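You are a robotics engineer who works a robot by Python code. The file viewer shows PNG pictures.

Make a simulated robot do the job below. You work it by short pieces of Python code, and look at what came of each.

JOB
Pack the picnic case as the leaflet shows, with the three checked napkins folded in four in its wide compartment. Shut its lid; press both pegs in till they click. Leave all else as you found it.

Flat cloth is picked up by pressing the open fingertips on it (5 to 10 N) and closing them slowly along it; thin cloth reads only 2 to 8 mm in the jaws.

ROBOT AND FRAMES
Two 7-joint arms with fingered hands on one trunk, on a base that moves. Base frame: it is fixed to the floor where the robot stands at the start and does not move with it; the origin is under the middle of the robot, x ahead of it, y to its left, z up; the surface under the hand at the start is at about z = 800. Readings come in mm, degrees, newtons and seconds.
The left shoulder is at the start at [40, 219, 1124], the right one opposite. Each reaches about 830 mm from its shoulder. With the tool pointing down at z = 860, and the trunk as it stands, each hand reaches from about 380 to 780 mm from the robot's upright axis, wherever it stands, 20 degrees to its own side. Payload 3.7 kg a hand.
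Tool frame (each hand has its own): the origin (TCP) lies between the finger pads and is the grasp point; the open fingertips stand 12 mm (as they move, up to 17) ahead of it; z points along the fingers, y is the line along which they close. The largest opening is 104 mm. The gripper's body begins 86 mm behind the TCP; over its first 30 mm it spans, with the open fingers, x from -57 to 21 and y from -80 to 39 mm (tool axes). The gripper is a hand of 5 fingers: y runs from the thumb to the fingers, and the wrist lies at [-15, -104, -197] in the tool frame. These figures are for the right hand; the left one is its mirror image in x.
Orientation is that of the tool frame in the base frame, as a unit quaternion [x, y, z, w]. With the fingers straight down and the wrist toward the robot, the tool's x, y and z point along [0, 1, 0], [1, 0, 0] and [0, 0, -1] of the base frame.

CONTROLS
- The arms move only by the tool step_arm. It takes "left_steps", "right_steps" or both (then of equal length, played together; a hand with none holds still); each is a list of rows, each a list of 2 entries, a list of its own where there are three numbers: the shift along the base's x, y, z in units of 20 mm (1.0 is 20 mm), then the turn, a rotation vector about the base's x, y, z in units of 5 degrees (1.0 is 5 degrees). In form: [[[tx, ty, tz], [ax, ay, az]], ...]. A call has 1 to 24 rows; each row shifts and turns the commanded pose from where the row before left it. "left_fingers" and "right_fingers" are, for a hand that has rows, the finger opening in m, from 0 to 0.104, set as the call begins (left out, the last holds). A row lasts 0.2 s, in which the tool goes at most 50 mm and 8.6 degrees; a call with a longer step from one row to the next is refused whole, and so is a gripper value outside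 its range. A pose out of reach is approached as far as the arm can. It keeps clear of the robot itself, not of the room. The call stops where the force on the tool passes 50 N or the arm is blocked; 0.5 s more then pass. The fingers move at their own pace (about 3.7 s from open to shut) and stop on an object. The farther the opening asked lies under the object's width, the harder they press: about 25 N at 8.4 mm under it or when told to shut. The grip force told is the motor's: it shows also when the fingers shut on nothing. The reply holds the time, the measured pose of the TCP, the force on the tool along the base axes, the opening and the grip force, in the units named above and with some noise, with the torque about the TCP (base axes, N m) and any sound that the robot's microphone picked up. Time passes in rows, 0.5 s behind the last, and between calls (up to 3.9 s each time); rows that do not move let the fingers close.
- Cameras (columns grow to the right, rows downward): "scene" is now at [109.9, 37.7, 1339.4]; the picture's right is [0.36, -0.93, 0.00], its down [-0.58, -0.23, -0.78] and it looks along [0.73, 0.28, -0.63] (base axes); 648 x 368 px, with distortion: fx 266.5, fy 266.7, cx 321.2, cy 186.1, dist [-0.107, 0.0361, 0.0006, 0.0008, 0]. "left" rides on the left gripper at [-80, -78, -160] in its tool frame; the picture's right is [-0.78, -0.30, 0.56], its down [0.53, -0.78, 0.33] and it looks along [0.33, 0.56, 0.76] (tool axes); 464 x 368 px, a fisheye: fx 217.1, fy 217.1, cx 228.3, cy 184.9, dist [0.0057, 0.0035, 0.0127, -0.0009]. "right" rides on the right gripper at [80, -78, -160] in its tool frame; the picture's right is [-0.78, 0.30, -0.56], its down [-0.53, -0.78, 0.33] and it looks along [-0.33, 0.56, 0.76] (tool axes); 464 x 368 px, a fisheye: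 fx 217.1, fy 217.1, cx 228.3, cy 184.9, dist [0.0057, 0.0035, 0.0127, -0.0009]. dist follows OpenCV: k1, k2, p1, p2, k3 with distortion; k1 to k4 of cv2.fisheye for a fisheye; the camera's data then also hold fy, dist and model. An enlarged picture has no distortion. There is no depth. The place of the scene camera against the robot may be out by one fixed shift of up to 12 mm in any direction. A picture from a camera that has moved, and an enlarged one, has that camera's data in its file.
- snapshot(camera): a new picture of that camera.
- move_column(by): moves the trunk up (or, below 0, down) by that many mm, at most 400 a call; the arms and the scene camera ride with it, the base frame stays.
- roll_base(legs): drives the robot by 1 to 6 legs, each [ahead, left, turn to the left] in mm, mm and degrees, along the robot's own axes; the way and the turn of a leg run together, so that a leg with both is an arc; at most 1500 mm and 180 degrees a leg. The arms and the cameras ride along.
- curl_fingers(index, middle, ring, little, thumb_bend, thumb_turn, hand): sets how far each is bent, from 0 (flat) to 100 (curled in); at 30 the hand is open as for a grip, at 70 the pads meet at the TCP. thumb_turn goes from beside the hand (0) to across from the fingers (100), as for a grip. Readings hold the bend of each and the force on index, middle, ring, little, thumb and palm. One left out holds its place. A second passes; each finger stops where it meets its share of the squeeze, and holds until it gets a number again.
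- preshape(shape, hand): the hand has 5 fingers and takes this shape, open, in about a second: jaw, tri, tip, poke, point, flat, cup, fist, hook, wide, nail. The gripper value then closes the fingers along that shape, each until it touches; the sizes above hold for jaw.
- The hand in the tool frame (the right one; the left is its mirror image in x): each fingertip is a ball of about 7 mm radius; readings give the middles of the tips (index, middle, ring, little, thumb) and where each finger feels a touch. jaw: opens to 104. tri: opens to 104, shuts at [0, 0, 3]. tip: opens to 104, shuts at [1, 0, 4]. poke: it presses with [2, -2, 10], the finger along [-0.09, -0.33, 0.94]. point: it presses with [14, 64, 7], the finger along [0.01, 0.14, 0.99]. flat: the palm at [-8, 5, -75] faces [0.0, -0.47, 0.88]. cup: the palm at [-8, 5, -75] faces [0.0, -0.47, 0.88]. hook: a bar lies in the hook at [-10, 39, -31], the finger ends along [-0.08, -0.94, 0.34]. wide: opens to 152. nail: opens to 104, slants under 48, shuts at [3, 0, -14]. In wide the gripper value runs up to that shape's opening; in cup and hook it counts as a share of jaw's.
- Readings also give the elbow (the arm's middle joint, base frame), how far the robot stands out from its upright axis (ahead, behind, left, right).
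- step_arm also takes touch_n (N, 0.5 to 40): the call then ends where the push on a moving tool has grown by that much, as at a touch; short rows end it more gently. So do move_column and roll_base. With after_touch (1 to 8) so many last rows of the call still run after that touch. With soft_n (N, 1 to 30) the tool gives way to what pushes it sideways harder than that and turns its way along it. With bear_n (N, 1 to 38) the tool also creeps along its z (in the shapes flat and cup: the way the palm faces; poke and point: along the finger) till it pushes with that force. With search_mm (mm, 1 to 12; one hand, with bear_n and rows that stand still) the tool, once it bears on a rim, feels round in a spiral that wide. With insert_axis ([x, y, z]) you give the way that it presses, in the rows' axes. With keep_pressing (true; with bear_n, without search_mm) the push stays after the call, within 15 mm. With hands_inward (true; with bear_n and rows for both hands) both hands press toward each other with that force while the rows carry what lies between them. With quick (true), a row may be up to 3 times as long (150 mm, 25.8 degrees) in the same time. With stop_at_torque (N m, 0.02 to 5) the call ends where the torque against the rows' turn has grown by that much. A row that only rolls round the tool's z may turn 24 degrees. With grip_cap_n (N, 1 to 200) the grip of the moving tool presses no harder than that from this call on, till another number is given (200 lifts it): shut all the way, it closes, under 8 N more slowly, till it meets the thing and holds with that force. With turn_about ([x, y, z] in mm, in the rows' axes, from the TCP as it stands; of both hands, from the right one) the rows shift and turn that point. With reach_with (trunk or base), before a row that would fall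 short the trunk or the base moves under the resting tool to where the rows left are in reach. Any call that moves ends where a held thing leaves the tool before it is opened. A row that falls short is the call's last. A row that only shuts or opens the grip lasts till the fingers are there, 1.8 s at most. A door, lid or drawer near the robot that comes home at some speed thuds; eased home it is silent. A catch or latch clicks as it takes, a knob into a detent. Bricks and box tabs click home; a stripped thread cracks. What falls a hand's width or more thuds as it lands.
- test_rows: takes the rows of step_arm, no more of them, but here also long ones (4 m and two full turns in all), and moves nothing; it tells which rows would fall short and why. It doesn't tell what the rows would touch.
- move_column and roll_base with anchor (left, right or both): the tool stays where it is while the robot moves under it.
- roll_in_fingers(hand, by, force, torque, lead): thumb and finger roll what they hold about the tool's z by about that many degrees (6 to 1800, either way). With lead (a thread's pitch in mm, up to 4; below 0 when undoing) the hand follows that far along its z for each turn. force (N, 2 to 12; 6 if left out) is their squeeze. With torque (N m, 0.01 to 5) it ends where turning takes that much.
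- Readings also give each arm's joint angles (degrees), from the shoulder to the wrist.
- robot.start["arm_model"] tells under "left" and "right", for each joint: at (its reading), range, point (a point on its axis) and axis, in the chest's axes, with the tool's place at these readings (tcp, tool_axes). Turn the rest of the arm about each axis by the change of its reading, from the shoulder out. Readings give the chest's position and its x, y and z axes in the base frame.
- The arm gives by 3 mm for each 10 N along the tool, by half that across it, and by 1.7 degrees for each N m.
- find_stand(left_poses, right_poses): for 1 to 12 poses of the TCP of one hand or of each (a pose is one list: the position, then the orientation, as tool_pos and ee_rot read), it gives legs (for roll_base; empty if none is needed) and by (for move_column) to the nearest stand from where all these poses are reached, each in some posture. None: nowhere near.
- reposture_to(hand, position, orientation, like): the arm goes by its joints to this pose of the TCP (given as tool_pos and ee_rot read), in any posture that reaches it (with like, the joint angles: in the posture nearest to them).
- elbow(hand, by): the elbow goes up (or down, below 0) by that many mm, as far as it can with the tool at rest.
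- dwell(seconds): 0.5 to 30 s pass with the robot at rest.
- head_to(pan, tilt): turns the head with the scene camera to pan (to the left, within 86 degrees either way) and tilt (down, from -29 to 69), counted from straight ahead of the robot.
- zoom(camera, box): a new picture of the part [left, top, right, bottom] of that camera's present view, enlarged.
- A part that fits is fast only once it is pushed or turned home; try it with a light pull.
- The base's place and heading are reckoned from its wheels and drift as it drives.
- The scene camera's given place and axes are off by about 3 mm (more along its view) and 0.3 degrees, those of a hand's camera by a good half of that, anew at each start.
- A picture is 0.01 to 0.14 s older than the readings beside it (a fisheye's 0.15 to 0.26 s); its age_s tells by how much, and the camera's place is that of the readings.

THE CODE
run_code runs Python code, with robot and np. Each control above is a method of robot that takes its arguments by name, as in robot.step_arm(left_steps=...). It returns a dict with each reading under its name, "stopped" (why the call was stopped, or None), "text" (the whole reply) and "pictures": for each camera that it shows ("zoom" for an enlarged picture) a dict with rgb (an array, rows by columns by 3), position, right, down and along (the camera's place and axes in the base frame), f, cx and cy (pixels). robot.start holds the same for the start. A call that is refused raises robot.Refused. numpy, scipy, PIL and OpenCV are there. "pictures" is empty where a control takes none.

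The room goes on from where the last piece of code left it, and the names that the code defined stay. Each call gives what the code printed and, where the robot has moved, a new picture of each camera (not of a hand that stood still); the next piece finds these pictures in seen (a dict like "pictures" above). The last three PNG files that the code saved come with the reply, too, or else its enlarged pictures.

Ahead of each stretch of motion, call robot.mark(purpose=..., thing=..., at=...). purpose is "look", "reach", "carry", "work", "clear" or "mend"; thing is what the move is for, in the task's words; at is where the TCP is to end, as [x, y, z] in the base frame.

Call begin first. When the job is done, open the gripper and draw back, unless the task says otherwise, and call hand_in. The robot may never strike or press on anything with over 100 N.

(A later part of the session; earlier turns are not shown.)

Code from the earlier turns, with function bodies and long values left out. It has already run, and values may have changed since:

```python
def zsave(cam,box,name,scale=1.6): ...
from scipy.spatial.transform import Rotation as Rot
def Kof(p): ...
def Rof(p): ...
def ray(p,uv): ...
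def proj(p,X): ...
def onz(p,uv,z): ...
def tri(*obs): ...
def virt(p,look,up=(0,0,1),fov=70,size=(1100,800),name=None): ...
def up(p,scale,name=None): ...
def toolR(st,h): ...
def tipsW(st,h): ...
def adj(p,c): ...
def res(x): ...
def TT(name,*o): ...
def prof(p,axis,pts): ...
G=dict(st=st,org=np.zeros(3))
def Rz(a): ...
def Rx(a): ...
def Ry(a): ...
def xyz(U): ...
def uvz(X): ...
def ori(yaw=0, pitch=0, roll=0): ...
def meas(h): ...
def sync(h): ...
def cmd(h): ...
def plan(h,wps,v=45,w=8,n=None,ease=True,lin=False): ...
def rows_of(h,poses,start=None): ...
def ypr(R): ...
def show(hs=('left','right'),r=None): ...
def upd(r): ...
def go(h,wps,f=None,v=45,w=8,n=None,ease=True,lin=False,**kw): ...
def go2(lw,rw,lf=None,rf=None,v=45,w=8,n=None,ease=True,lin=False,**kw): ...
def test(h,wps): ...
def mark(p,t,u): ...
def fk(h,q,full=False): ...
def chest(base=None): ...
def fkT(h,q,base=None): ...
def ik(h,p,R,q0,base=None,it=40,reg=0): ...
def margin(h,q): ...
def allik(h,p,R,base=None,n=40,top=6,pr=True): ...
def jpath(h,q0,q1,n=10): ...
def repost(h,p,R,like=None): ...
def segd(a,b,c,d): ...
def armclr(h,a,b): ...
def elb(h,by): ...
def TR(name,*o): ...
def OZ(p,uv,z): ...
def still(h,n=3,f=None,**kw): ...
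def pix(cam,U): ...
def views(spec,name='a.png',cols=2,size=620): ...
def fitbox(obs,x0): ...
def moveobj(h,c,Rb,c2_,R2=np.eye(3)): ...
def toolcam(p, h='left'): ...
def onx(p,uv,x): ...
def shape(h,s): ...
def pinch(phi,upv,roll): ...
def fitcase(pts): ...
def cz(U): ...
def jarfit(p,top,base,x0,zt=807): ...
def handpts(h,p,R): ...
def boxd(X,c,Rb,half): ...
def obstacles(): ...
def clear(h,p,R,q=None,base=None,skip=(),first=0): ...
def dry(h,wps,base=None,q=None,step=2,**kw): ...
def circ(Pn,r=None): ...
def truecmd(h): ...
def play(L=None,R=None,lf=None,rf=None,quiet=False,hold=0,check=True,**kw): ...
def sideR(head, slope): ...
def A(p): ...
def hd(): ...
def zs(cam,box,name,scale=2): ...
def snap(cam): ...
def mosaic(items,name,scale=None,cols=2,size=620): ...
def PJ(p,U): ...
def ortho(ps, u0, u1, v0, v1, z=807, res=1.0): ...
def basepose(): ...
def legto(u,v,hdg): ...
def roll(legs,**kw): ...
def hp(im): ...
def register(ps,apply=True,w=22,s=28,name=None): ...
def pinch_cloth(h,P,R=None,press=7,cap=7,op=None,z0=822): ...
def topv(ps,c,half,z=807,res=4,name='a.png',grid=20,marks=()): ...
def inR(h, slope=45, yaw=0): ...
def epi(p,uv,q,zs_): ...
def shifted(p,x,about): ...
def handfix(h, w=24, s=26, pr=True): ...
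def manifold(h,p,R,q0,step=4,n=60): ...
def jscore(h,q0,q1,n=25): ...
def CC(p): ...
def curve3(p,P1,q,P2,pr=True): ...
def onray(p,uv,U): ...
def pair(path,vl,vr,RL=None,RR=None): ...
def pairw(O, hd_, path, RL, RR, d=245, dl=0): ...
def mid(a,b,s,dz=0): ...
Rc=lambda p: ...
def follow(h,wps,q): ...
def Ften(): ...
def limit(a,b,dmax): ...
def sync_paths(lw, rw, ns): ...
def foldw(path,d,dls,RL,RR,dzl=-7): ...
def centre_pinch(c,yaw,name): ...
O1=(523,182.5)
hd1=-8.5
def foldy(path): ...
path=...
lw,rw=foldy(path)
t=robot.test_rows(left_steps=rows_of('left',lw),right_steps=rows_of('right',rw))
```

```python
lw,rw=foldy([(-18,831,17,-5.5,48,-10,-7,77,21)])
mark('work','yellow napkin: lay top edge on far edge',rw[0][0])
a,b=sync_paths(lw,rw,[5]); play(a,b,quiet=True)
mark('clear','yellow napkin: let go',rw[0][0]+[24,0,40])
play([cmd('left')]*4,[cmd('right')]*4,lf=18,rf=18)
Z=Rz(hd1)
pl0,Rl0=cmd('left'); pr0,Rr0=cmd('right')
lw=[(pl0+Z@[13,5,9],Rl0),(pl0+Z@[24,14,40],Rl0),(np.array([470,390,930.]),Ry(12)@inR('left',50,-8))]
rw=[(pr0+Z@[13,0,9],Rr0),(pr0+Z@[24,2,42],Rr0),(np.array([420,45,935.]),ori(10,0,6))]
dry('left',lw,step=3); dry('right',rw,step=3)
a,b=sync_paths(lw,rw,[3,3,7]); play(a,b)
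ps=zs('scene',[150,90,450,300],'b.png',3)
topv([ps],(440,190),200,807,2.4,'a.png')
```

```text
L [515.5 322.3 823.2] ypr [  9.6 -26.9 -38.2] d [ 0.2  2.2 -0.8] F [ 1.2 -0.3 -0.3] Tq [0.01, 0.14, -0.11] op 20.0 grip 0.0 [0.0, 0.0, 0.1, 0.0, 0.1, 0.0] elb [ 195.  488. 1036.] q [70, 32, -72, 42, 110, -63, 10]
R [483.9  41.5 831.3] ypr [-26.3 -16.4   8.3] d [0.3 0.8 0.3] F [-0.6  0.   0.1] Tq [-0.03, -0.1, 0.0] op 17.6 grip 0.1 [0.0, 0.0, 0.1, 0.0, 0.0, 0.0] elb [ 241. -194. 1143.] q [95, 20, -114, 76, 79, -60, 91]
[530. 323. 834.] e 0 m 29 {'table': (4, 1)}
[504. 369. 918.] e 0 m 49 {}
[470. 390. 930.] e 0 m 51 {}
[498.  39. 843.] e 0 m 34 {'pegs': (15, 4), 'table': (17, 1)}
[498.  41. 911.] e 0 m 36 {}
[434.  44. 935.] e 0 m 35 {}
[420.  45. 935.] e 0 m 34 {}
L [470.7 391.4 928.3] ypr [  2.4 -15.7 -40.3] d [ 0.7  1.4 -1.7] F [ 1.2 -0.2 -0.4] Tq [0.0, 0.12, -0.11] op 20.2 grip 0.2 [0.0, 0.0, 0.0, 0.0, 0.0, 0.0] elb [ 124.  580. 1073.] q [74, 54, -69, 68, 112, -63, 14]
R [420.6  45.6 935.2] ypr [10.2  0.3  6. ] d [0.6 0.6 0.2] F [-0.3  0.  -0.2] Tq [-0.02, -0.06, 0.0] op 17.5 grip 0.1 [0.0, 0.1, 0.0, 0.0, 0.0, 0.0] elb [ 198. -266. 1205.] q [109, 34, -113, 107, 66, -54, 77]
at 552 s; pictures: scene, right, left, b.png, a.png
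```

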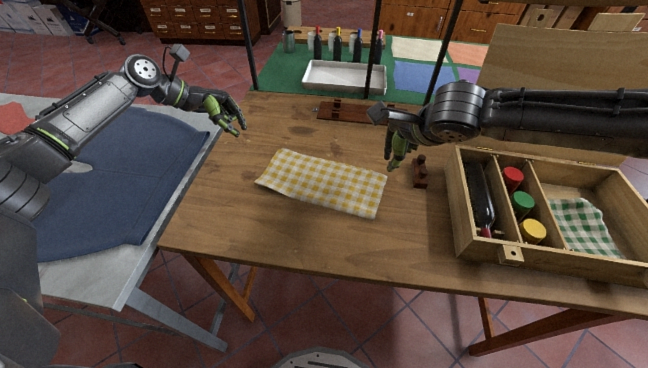

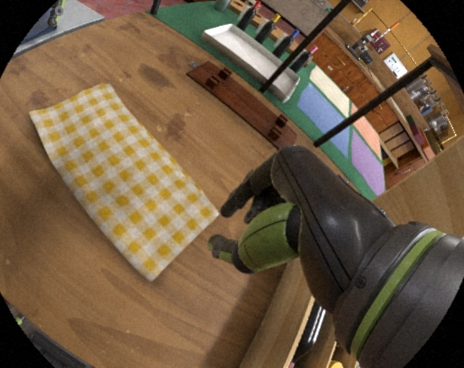

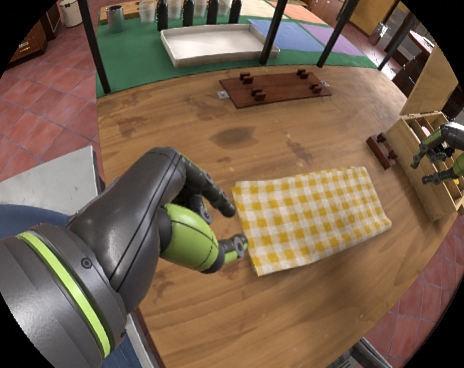

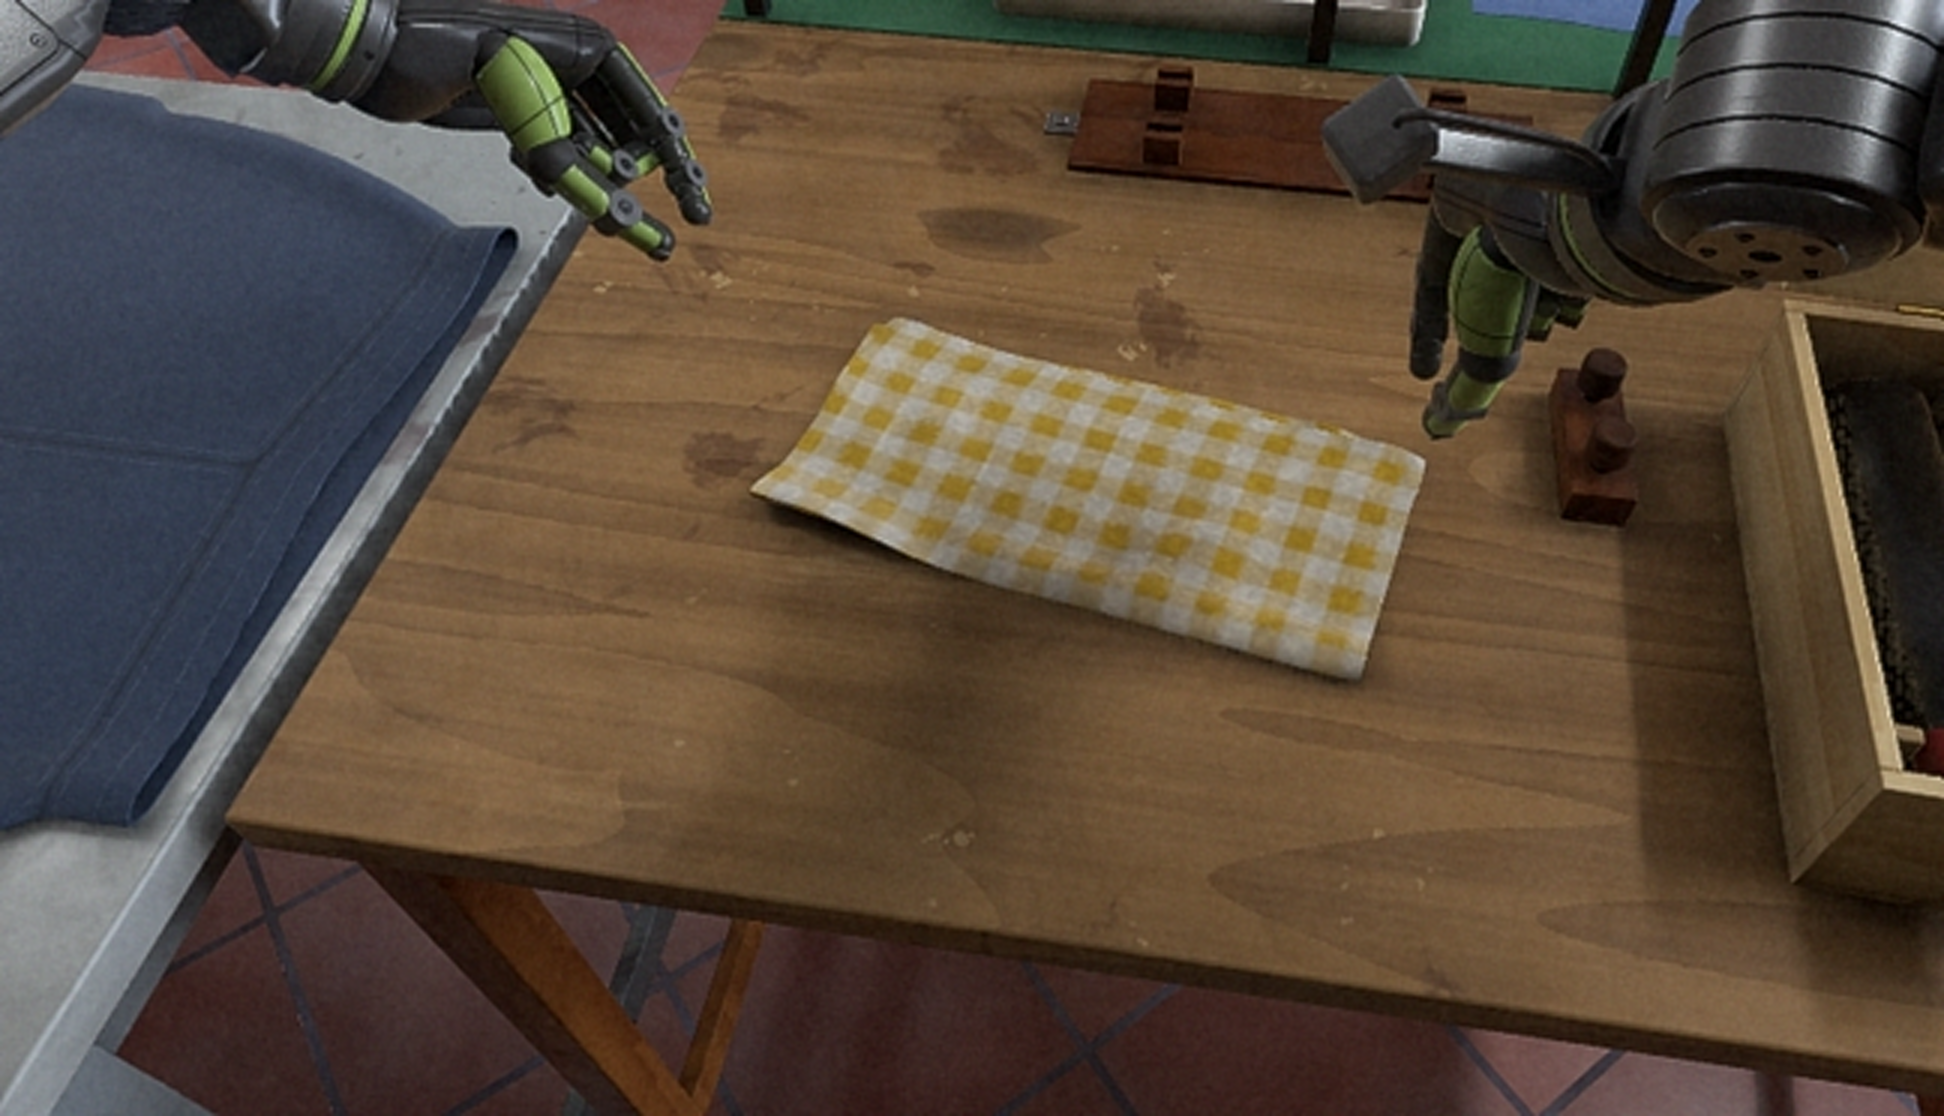

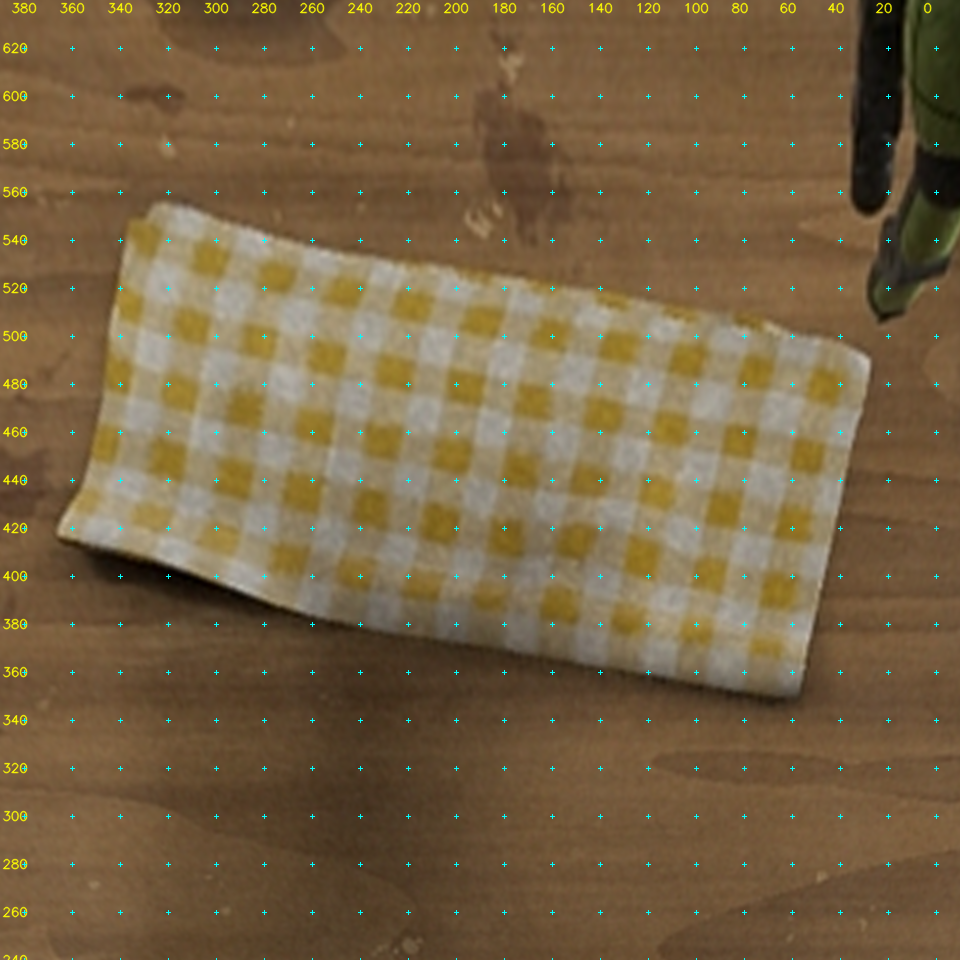

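```python
def centre_pinch(c,yaw,name,pt=0.2):
    Rp=ori(yaw,pt,0); c=np.array([c[0],c[1],0.])
    p0=cmd('right')[0]
    wp=[((p0*.45+c*.55)*[1,1,0]+[0,0,915],ori(yaw*.55,0,3)),(c+[0,-5,865],Rp),(c+[0,0,829],Rp)]
    mark('reach',name+': pinch both layers at the middle',c+[0,0,819])
    go('right',wp,f=50,v=30,w=8,quiet=True)
    go('right',[c+[0,0,808]],v=2.5,ease=False,touch_n=3,check=False,quiet=True)
    still('right',4,bear_n=8)
    still('right',14,f=0,bear_n=8,grip_cap_n=7,quiet=True)
    still('right',2,f=0,grip_cap_n=14)
    print(G['st']['right_fingertips'])
    mark('work',name+': second fold, lift by its middle',c+[0,0,865])
    go('right',[c+[0,0,869]],v=8); sync('right')
centre_pinch((451,196),80.5,'yellow napkin')
ps=zs('scene',[150,90,450,300],'b.png',3)
views([('right',(447,195,840),110),('left',(447,195,840),110)],'a.png')
```

```text
>> stopped in row 6 (right hand): the force on the tool changed by as much as was asked; the commanded pose now lies on the row's line, as far along as the tool got | stopped in row 6 (right hand): the force on the tool changed by as much as was asked; the commanded pose now lies on the row's line, as far along as the tool got
R [451.3 197.5 820.3] ypr [80.3  0.7  0. ] d [0. 0. 0.] F [-0.8 -1.3  9.1] Tq [0.17, -0.09, -0.03] op 50.2 grip 0.0 [0.0, 0.0, 0.1, 0.0, 0.1, 0.0] elb [ 249. -123. 1070.] q [81, 7, -95, 56, 110, -48, -41]
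R [451.1 197.4 819.4] ypr [80.5  0.2  0.1] d [-0.2  0.7 -0.5] F [-0.8 -1.4  7.2] Tq [-0.05, -0.01, -0.02] op 0.0 grip 13.8 [0.0, 0.0, 0.0, 0.0, 0.1, 0.0] elb [ 249. -120. 1071.] q [81, 7, -95, 56, 110, -49, -40]
[[3.0, -4.0, 0.8], [-9.7, -1.6, -59.4], [-25.3, -3.7, -65.2], [-37.0, -5.8, -69.4], [0.4, -18.6, 1.8]]
R [450.6 195.3 865.2] ypr [80.5  0.3  0.2] d [-0.4 -0.7 -3.8] F [-0.6 -0.6 -0.6] Tq [0.11, -0.08, -0.04] op 0.0 grip 13.9 [0.0, 0.0, 0.0, 0.1, 0.1, 0.1] elb [ 251. -131. 1095.] q [85, 8, -93, 60, 109, -52, -37]
at 566 s; pictures: scene, right, b.png, a.png
```

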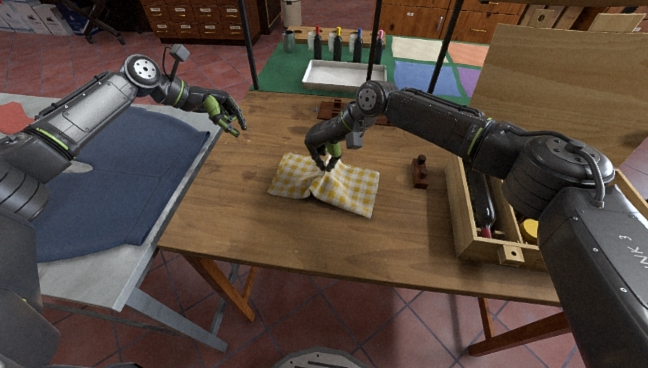

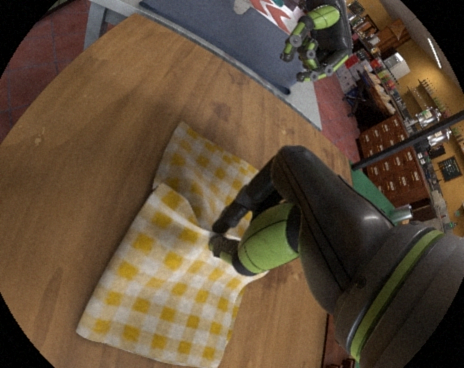

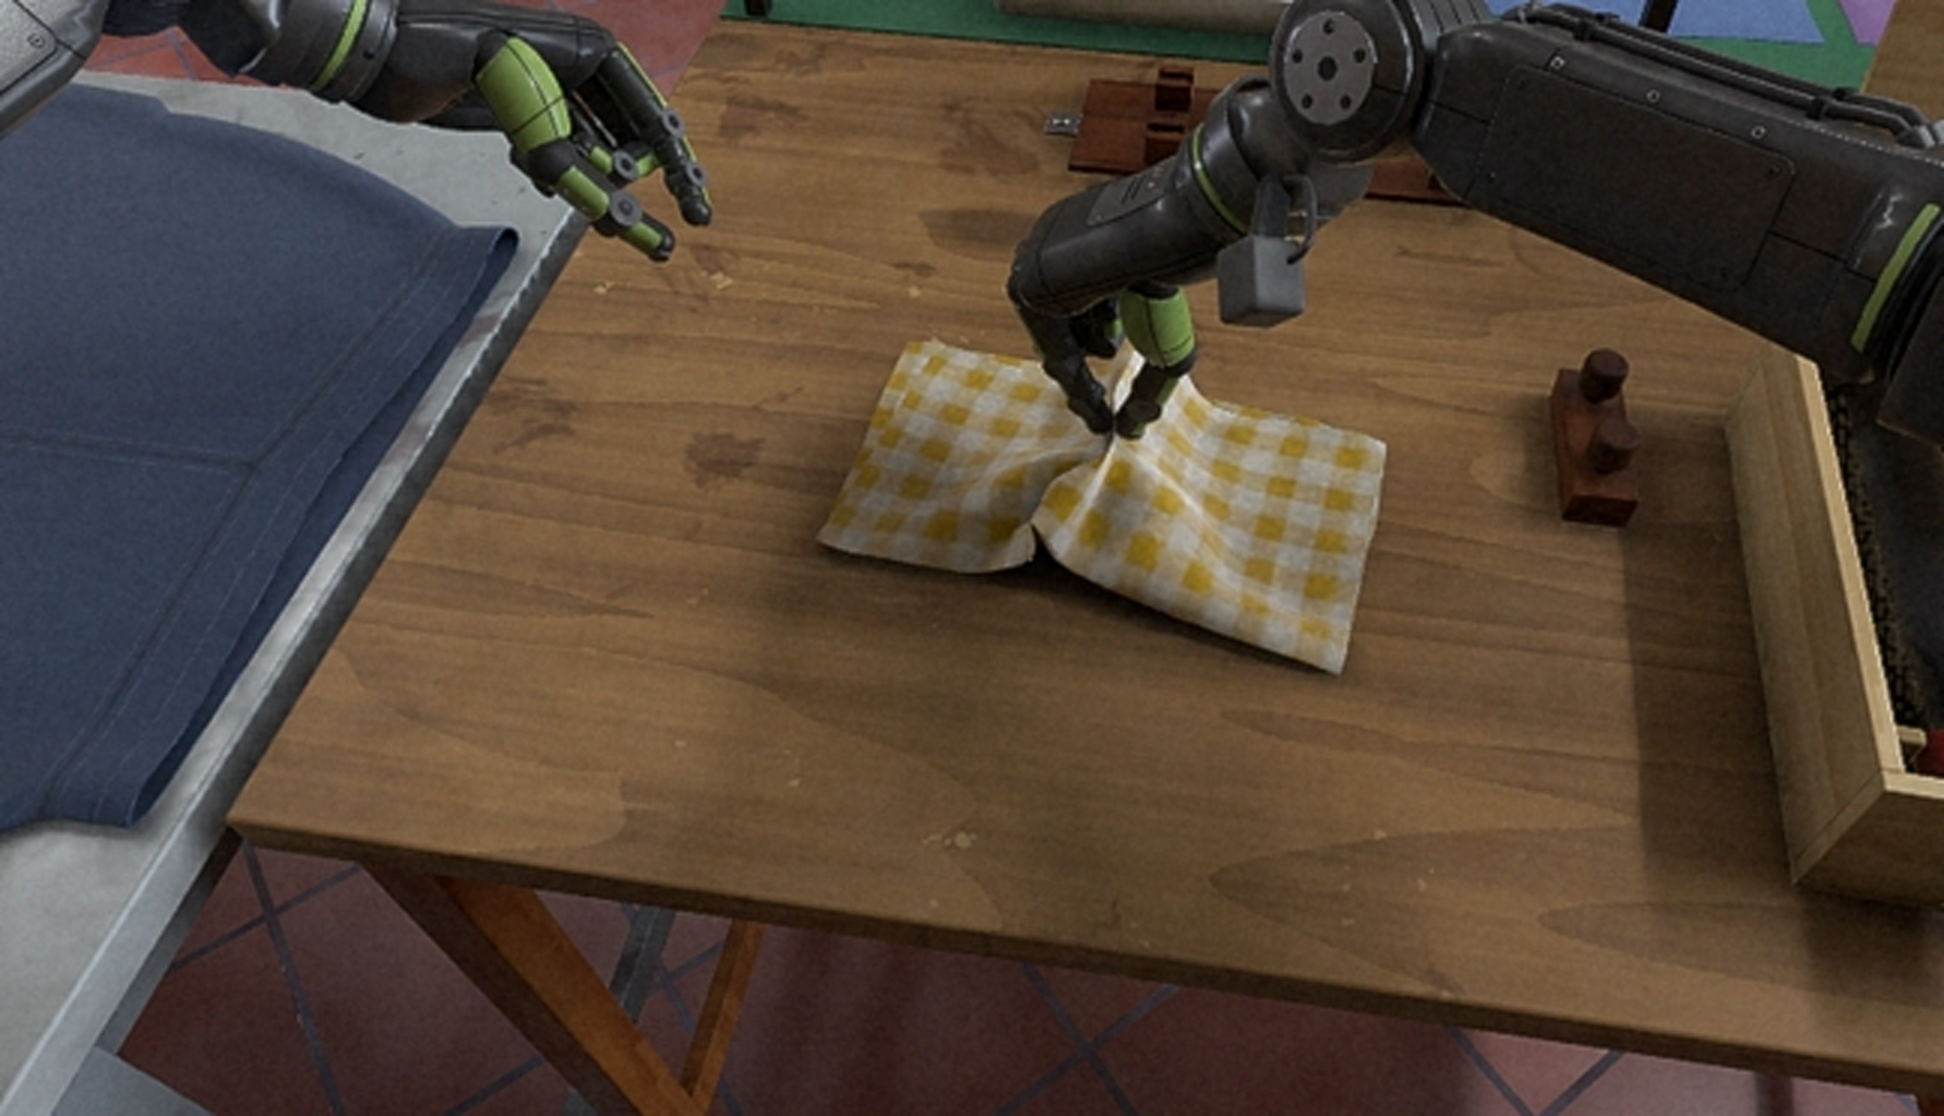

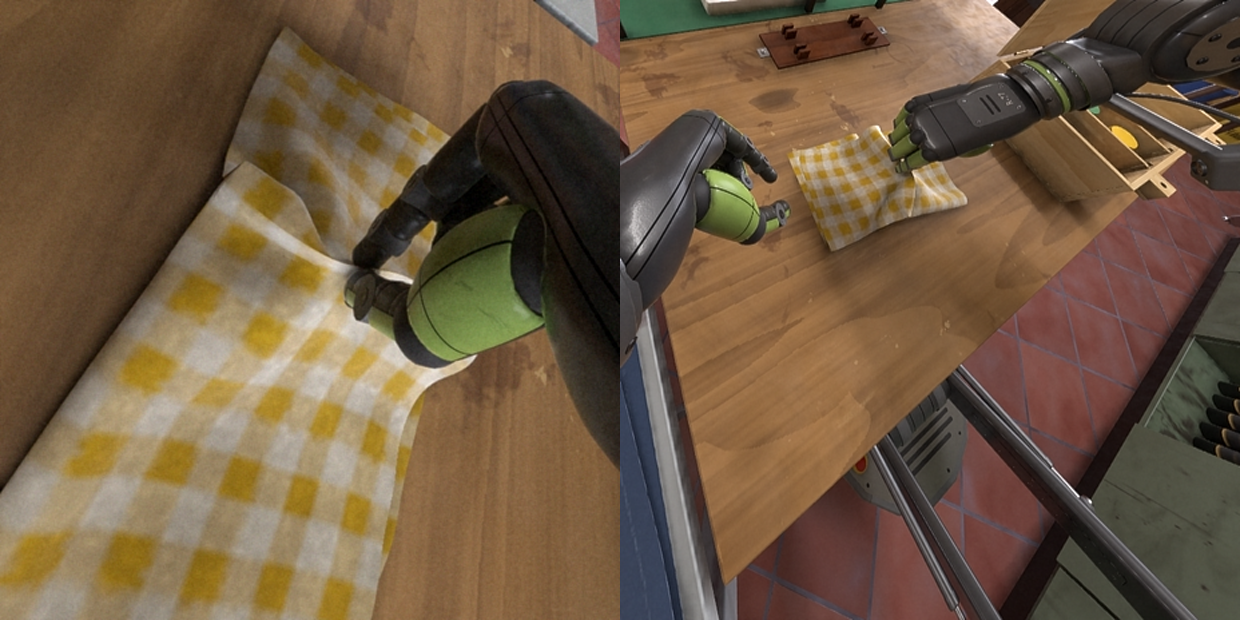

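```python
p,R=cmd('right')
mark('work','yellow napkin: second fold, lift by its middle',p*[1,1,0]+[0,0,930])
go('right',[(p*[1,1,0]+[0,4,932],R)],v=12)
ps=zs('scene',[150,90,450,300],'b.png',3)
views([('right',(447,195,880),120),('left',(447,195,860),80)],'a.png')
```

```text
R [451.5 199.5 931.9] ypr [80.6  0.3  0.2] d [ 0.9  0.3 -0.1] F [-0.6  0.1 -0.6] Tq [0.02, -0.09, -0.03] op 0.0 grip 13.9 [0.0, 0.0, 0.0, 0.1, 0.0, 0.0] elb [ 253. -129. 1131.] q [92, 8, -92, 60, 112, -57, -34]
at 568 s; pictures: scene, right, b.png, a.png
```

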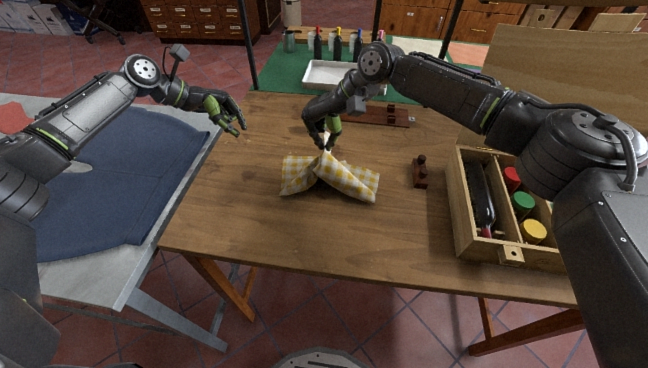

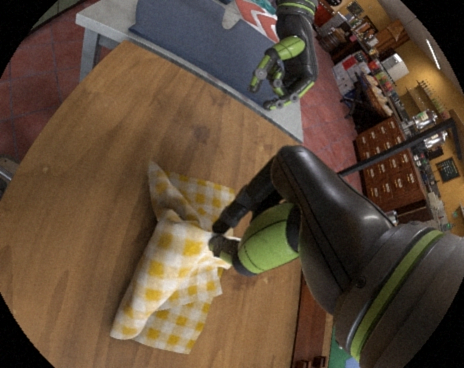

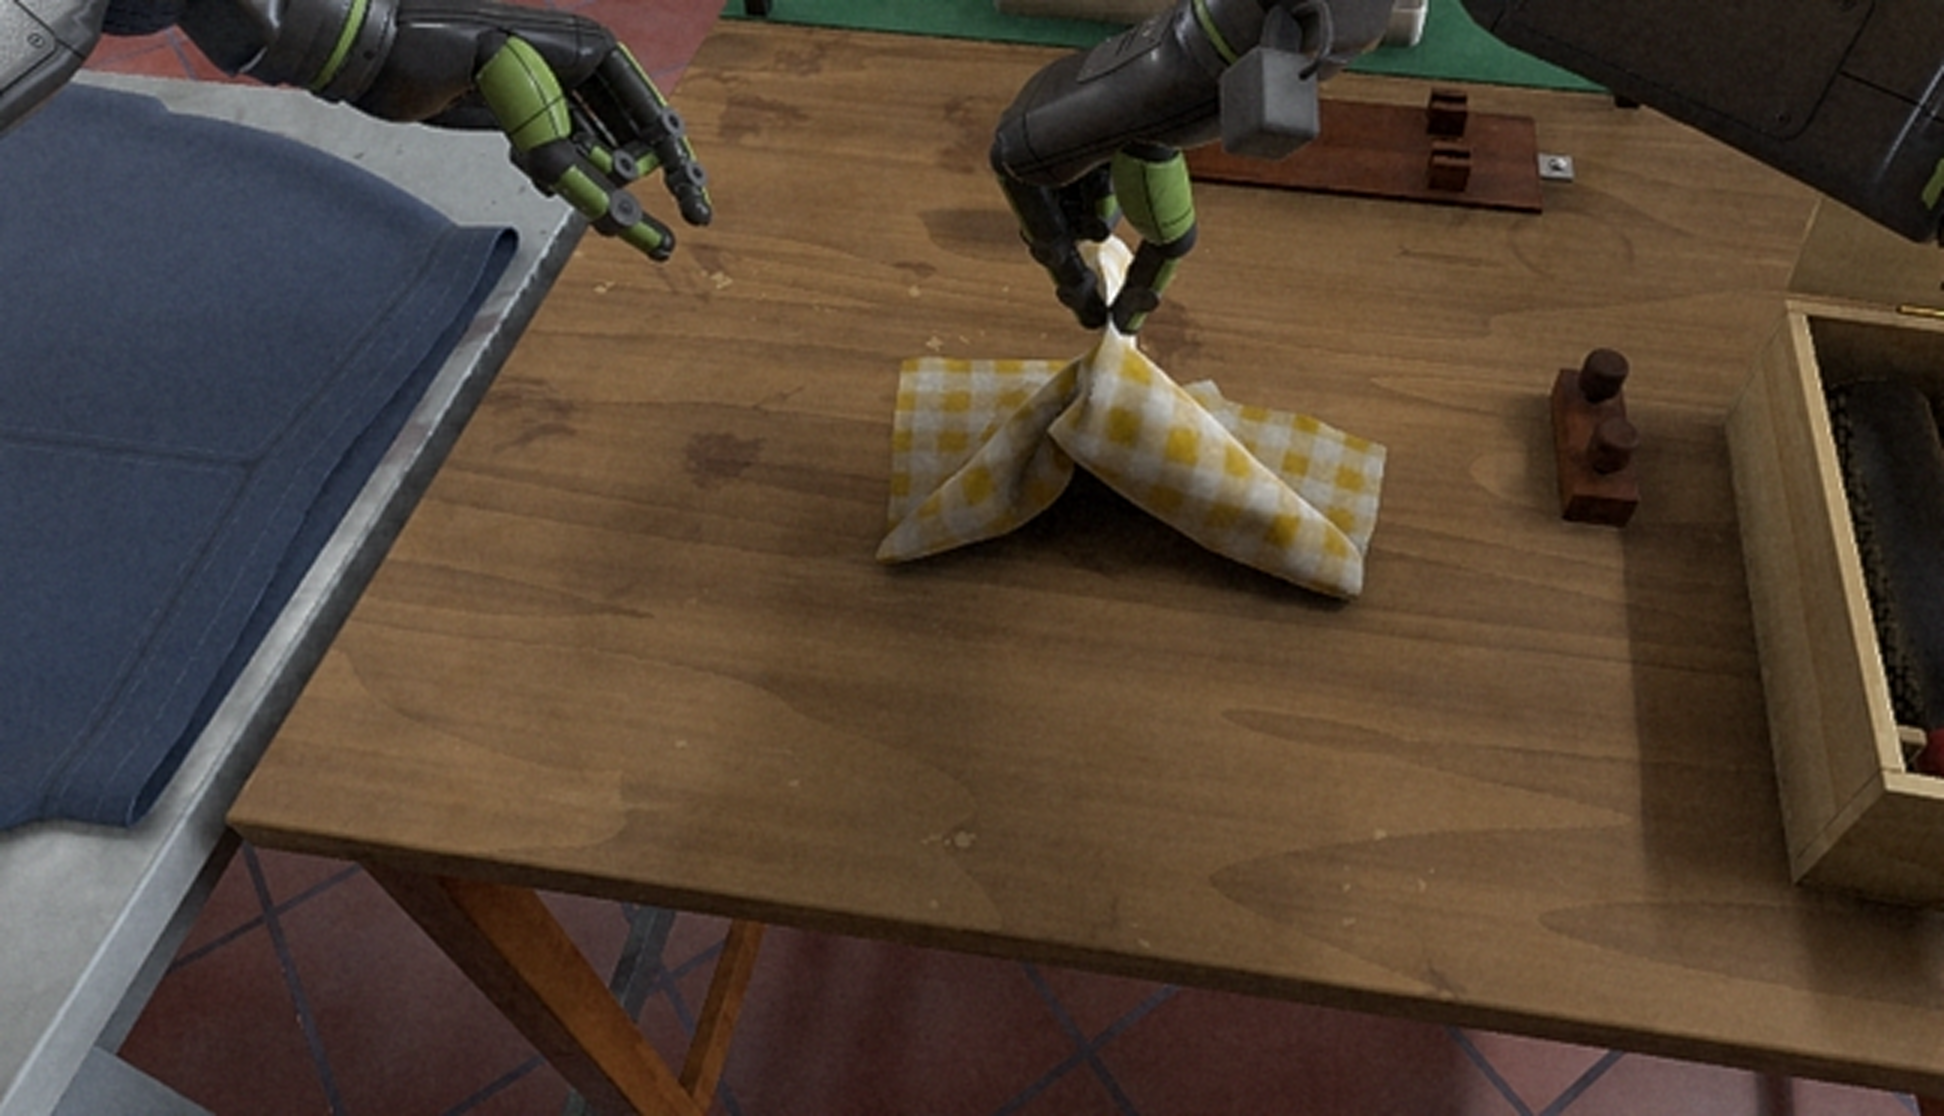

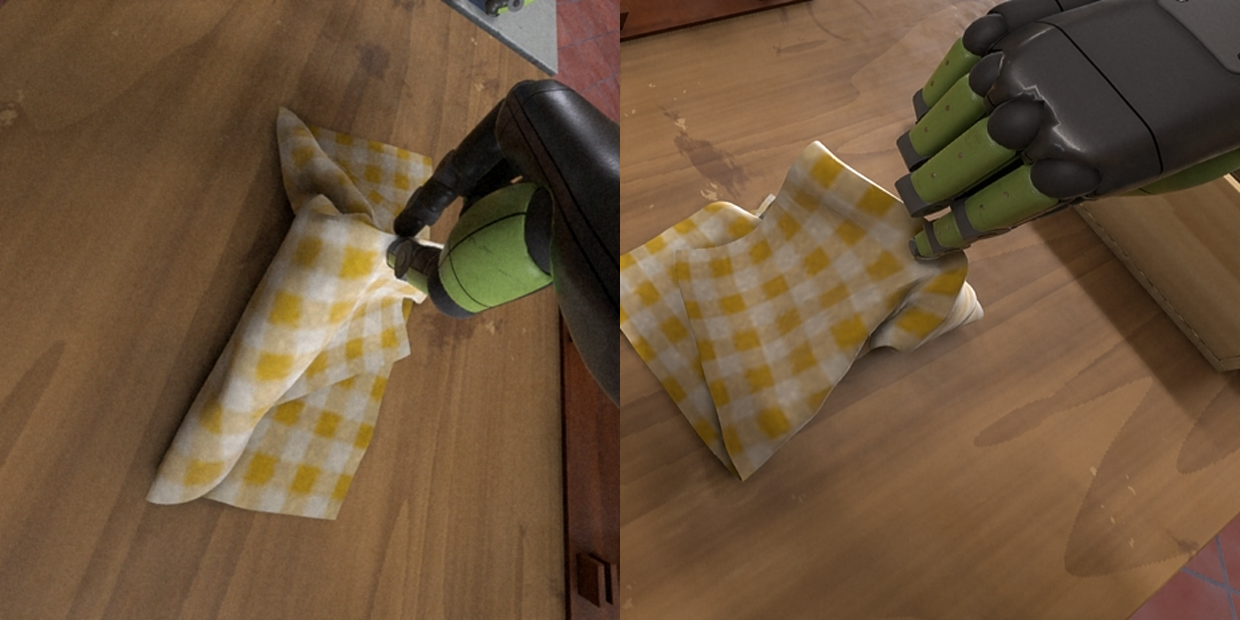

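```python
import types, linecache
fn=[(k,v) for k,v in globals().items() if isinstance(v,types.FunctionType)]
print([k for k,v in fn])
print(centre_pinch.__code__.co_filename)
ks=[k for k in linecache.cache.keys() if not k.startswith('/')]
print(len(ks),ks[-5:])
```

```text
['zsave', 'least_squares', 'Kof', 'Rof', 'ray', 'proj', 'onz', 'tri', 'zs', 'Rc', 'virt', 'up', 'toolR', 'tipsW', 'adj', 'res', 'uvz', 'A', 'TT', 'xyz', 'prof', 'Rz', 'Rx', 'Ry', 'ori', 'meas', 'sync', 'cmd', 'plan', 'rows_of', 'ypr', 'show', 'upd', 'play', 'go', 'go2', 'test', 'mark', 'fk', 'chest', 'fkT', 'ik', 'margin', 'allik', 'jpath', 'repost', 'segd', 'armclr', 'elb', 'TR', 'OZ', 'still', 'mosaic', 'snap', 'pix', 'views', 'fitbox', 'moveobj', 'toolcam', 'onx', 'shape', 'circ', 'pinch', 'fitcase', 'cz', 'jarfit', 'handpts', 'boxd', 'obstacles', 'clear', 'dry', 'truecmd', 'sideR', 'hd', '_zs', '_mosaic', 'PJ', 'ortho', 'basepose', 'legto', 'roll', 'hp', 'register', 'pinch_cloth', 'topv', 'inR', 'epi', 'shifted', 'handfix', 'manifold', 'jscore', 'CC', 'curve3', 'onray', 'fn', 'pair', 'pairw', 'mid', 'follow', 'Ften', 'limit', 'sync_paths', 'foldw', 'centre_pinch', 'foldy']
code227
230 ['code225', 'code226', 'code227', 'code228', 'code229']
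at 568 s; pictures: none, as the robot has not moved
```

```python
fx=handfix('right'); fl=handfix('left')
ps=views([('scene',(450,190,850),50),('right',(450,170,850),130),('left',(450,220,850),75)],'a.png',cols=3,size=640)
pz=zs('scene',[150,90,450,300],None)
topv([pz],(440,190),200,807,2.4,'b.png')
```

```text
right marks 5 shift [-3.6 -3.6 -5.4] turn [-0.1  0.3 -1.2] res [ 0.7  5.3  1.8 29.2  0.3]
left marks 11 shift [-4.1 -0.4  6.7] turn [ 0.1  0.  -0. ] res [0.2 0.5 0.3 0.7 0.2 0.4 0.3 0.6 0.6 0.5 6.6]
at 568 s; pictures: a.png, b.png
```

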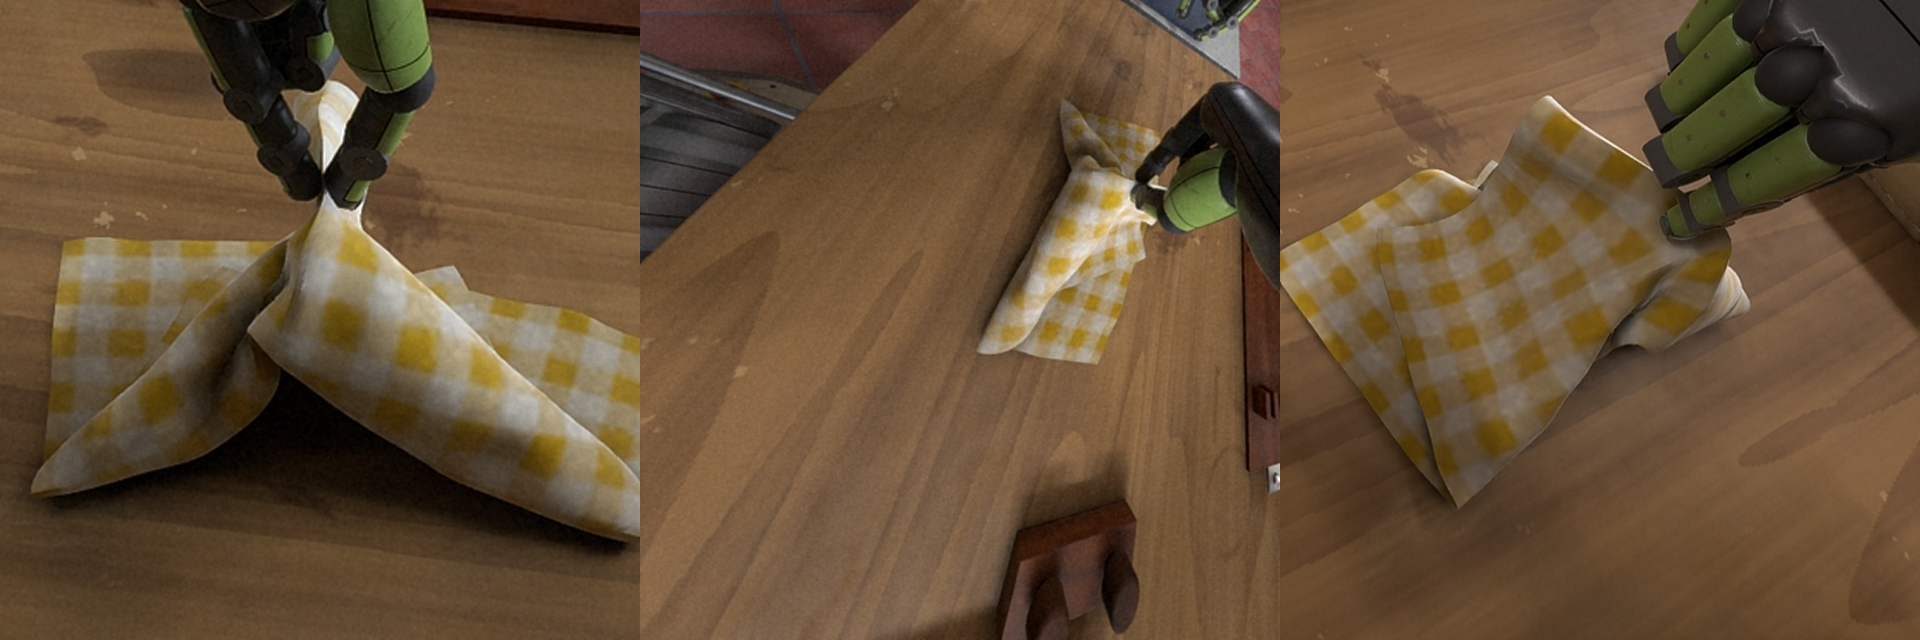

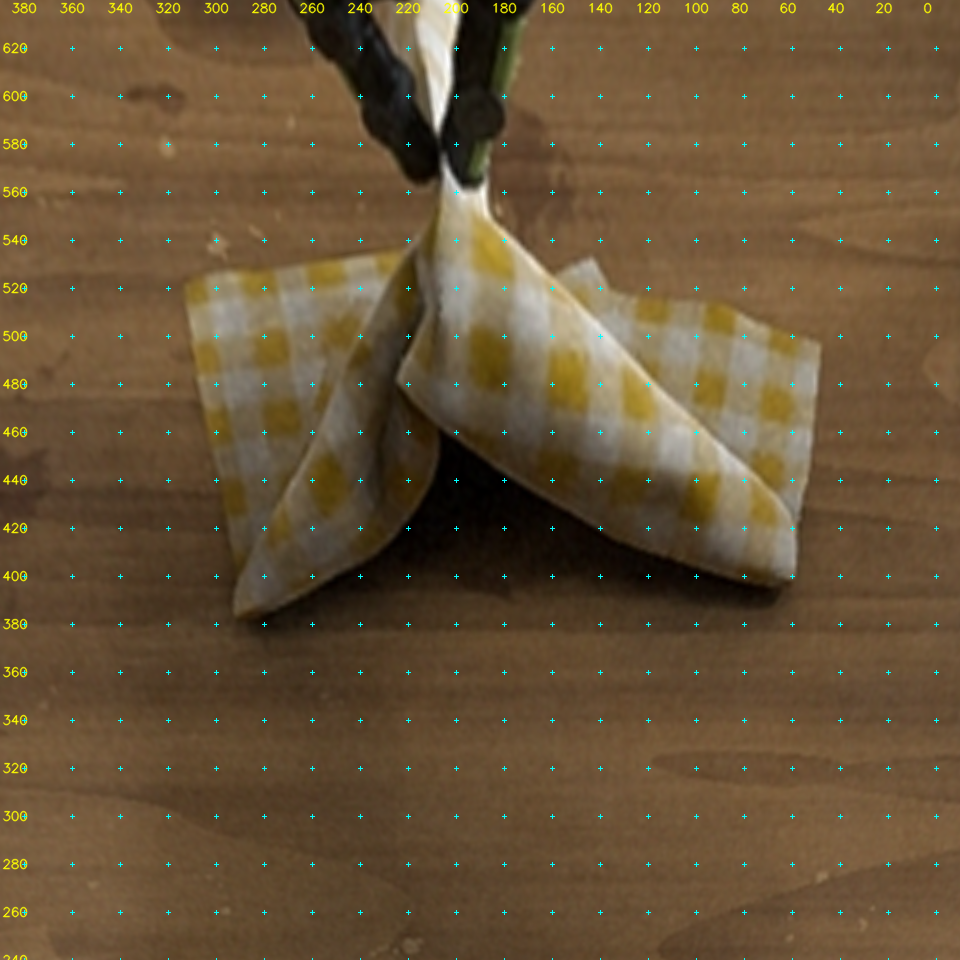

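```python
p,R=cmd('right')
mark('mend','yellow napkin: put the top layer back down',(446,192,868))
go('right',[((446,192,868),R)],v=9,hold=1)
ps=views([('scene',(450,190,830),62),('right',(450,170,830),130),('left',(450,220,830),75)],'a.png',cols=3,size=640)
pz=zs('scene',[150,90,450,300],None)
topv([pz],(440,190),200,807,2.4,'b.png')
```

```text
R [446.3 192.8 867.1] ypr [80.6  0.3  0.2] d [ 0.3  0.8 -0.9] F [-0.5 -0.1  0. ] Tq [0.01, -0.07, -0.02] op 0.0 grip 14.2 [0.0, 0.0, 0.0, 0.0, 0.0, 0.0] elb [ 251. -137. 1099.] q [85, 10, -94, 62, 109, -52, -36]
at 570 s; pictures: scene, right, a.png, b.png
```

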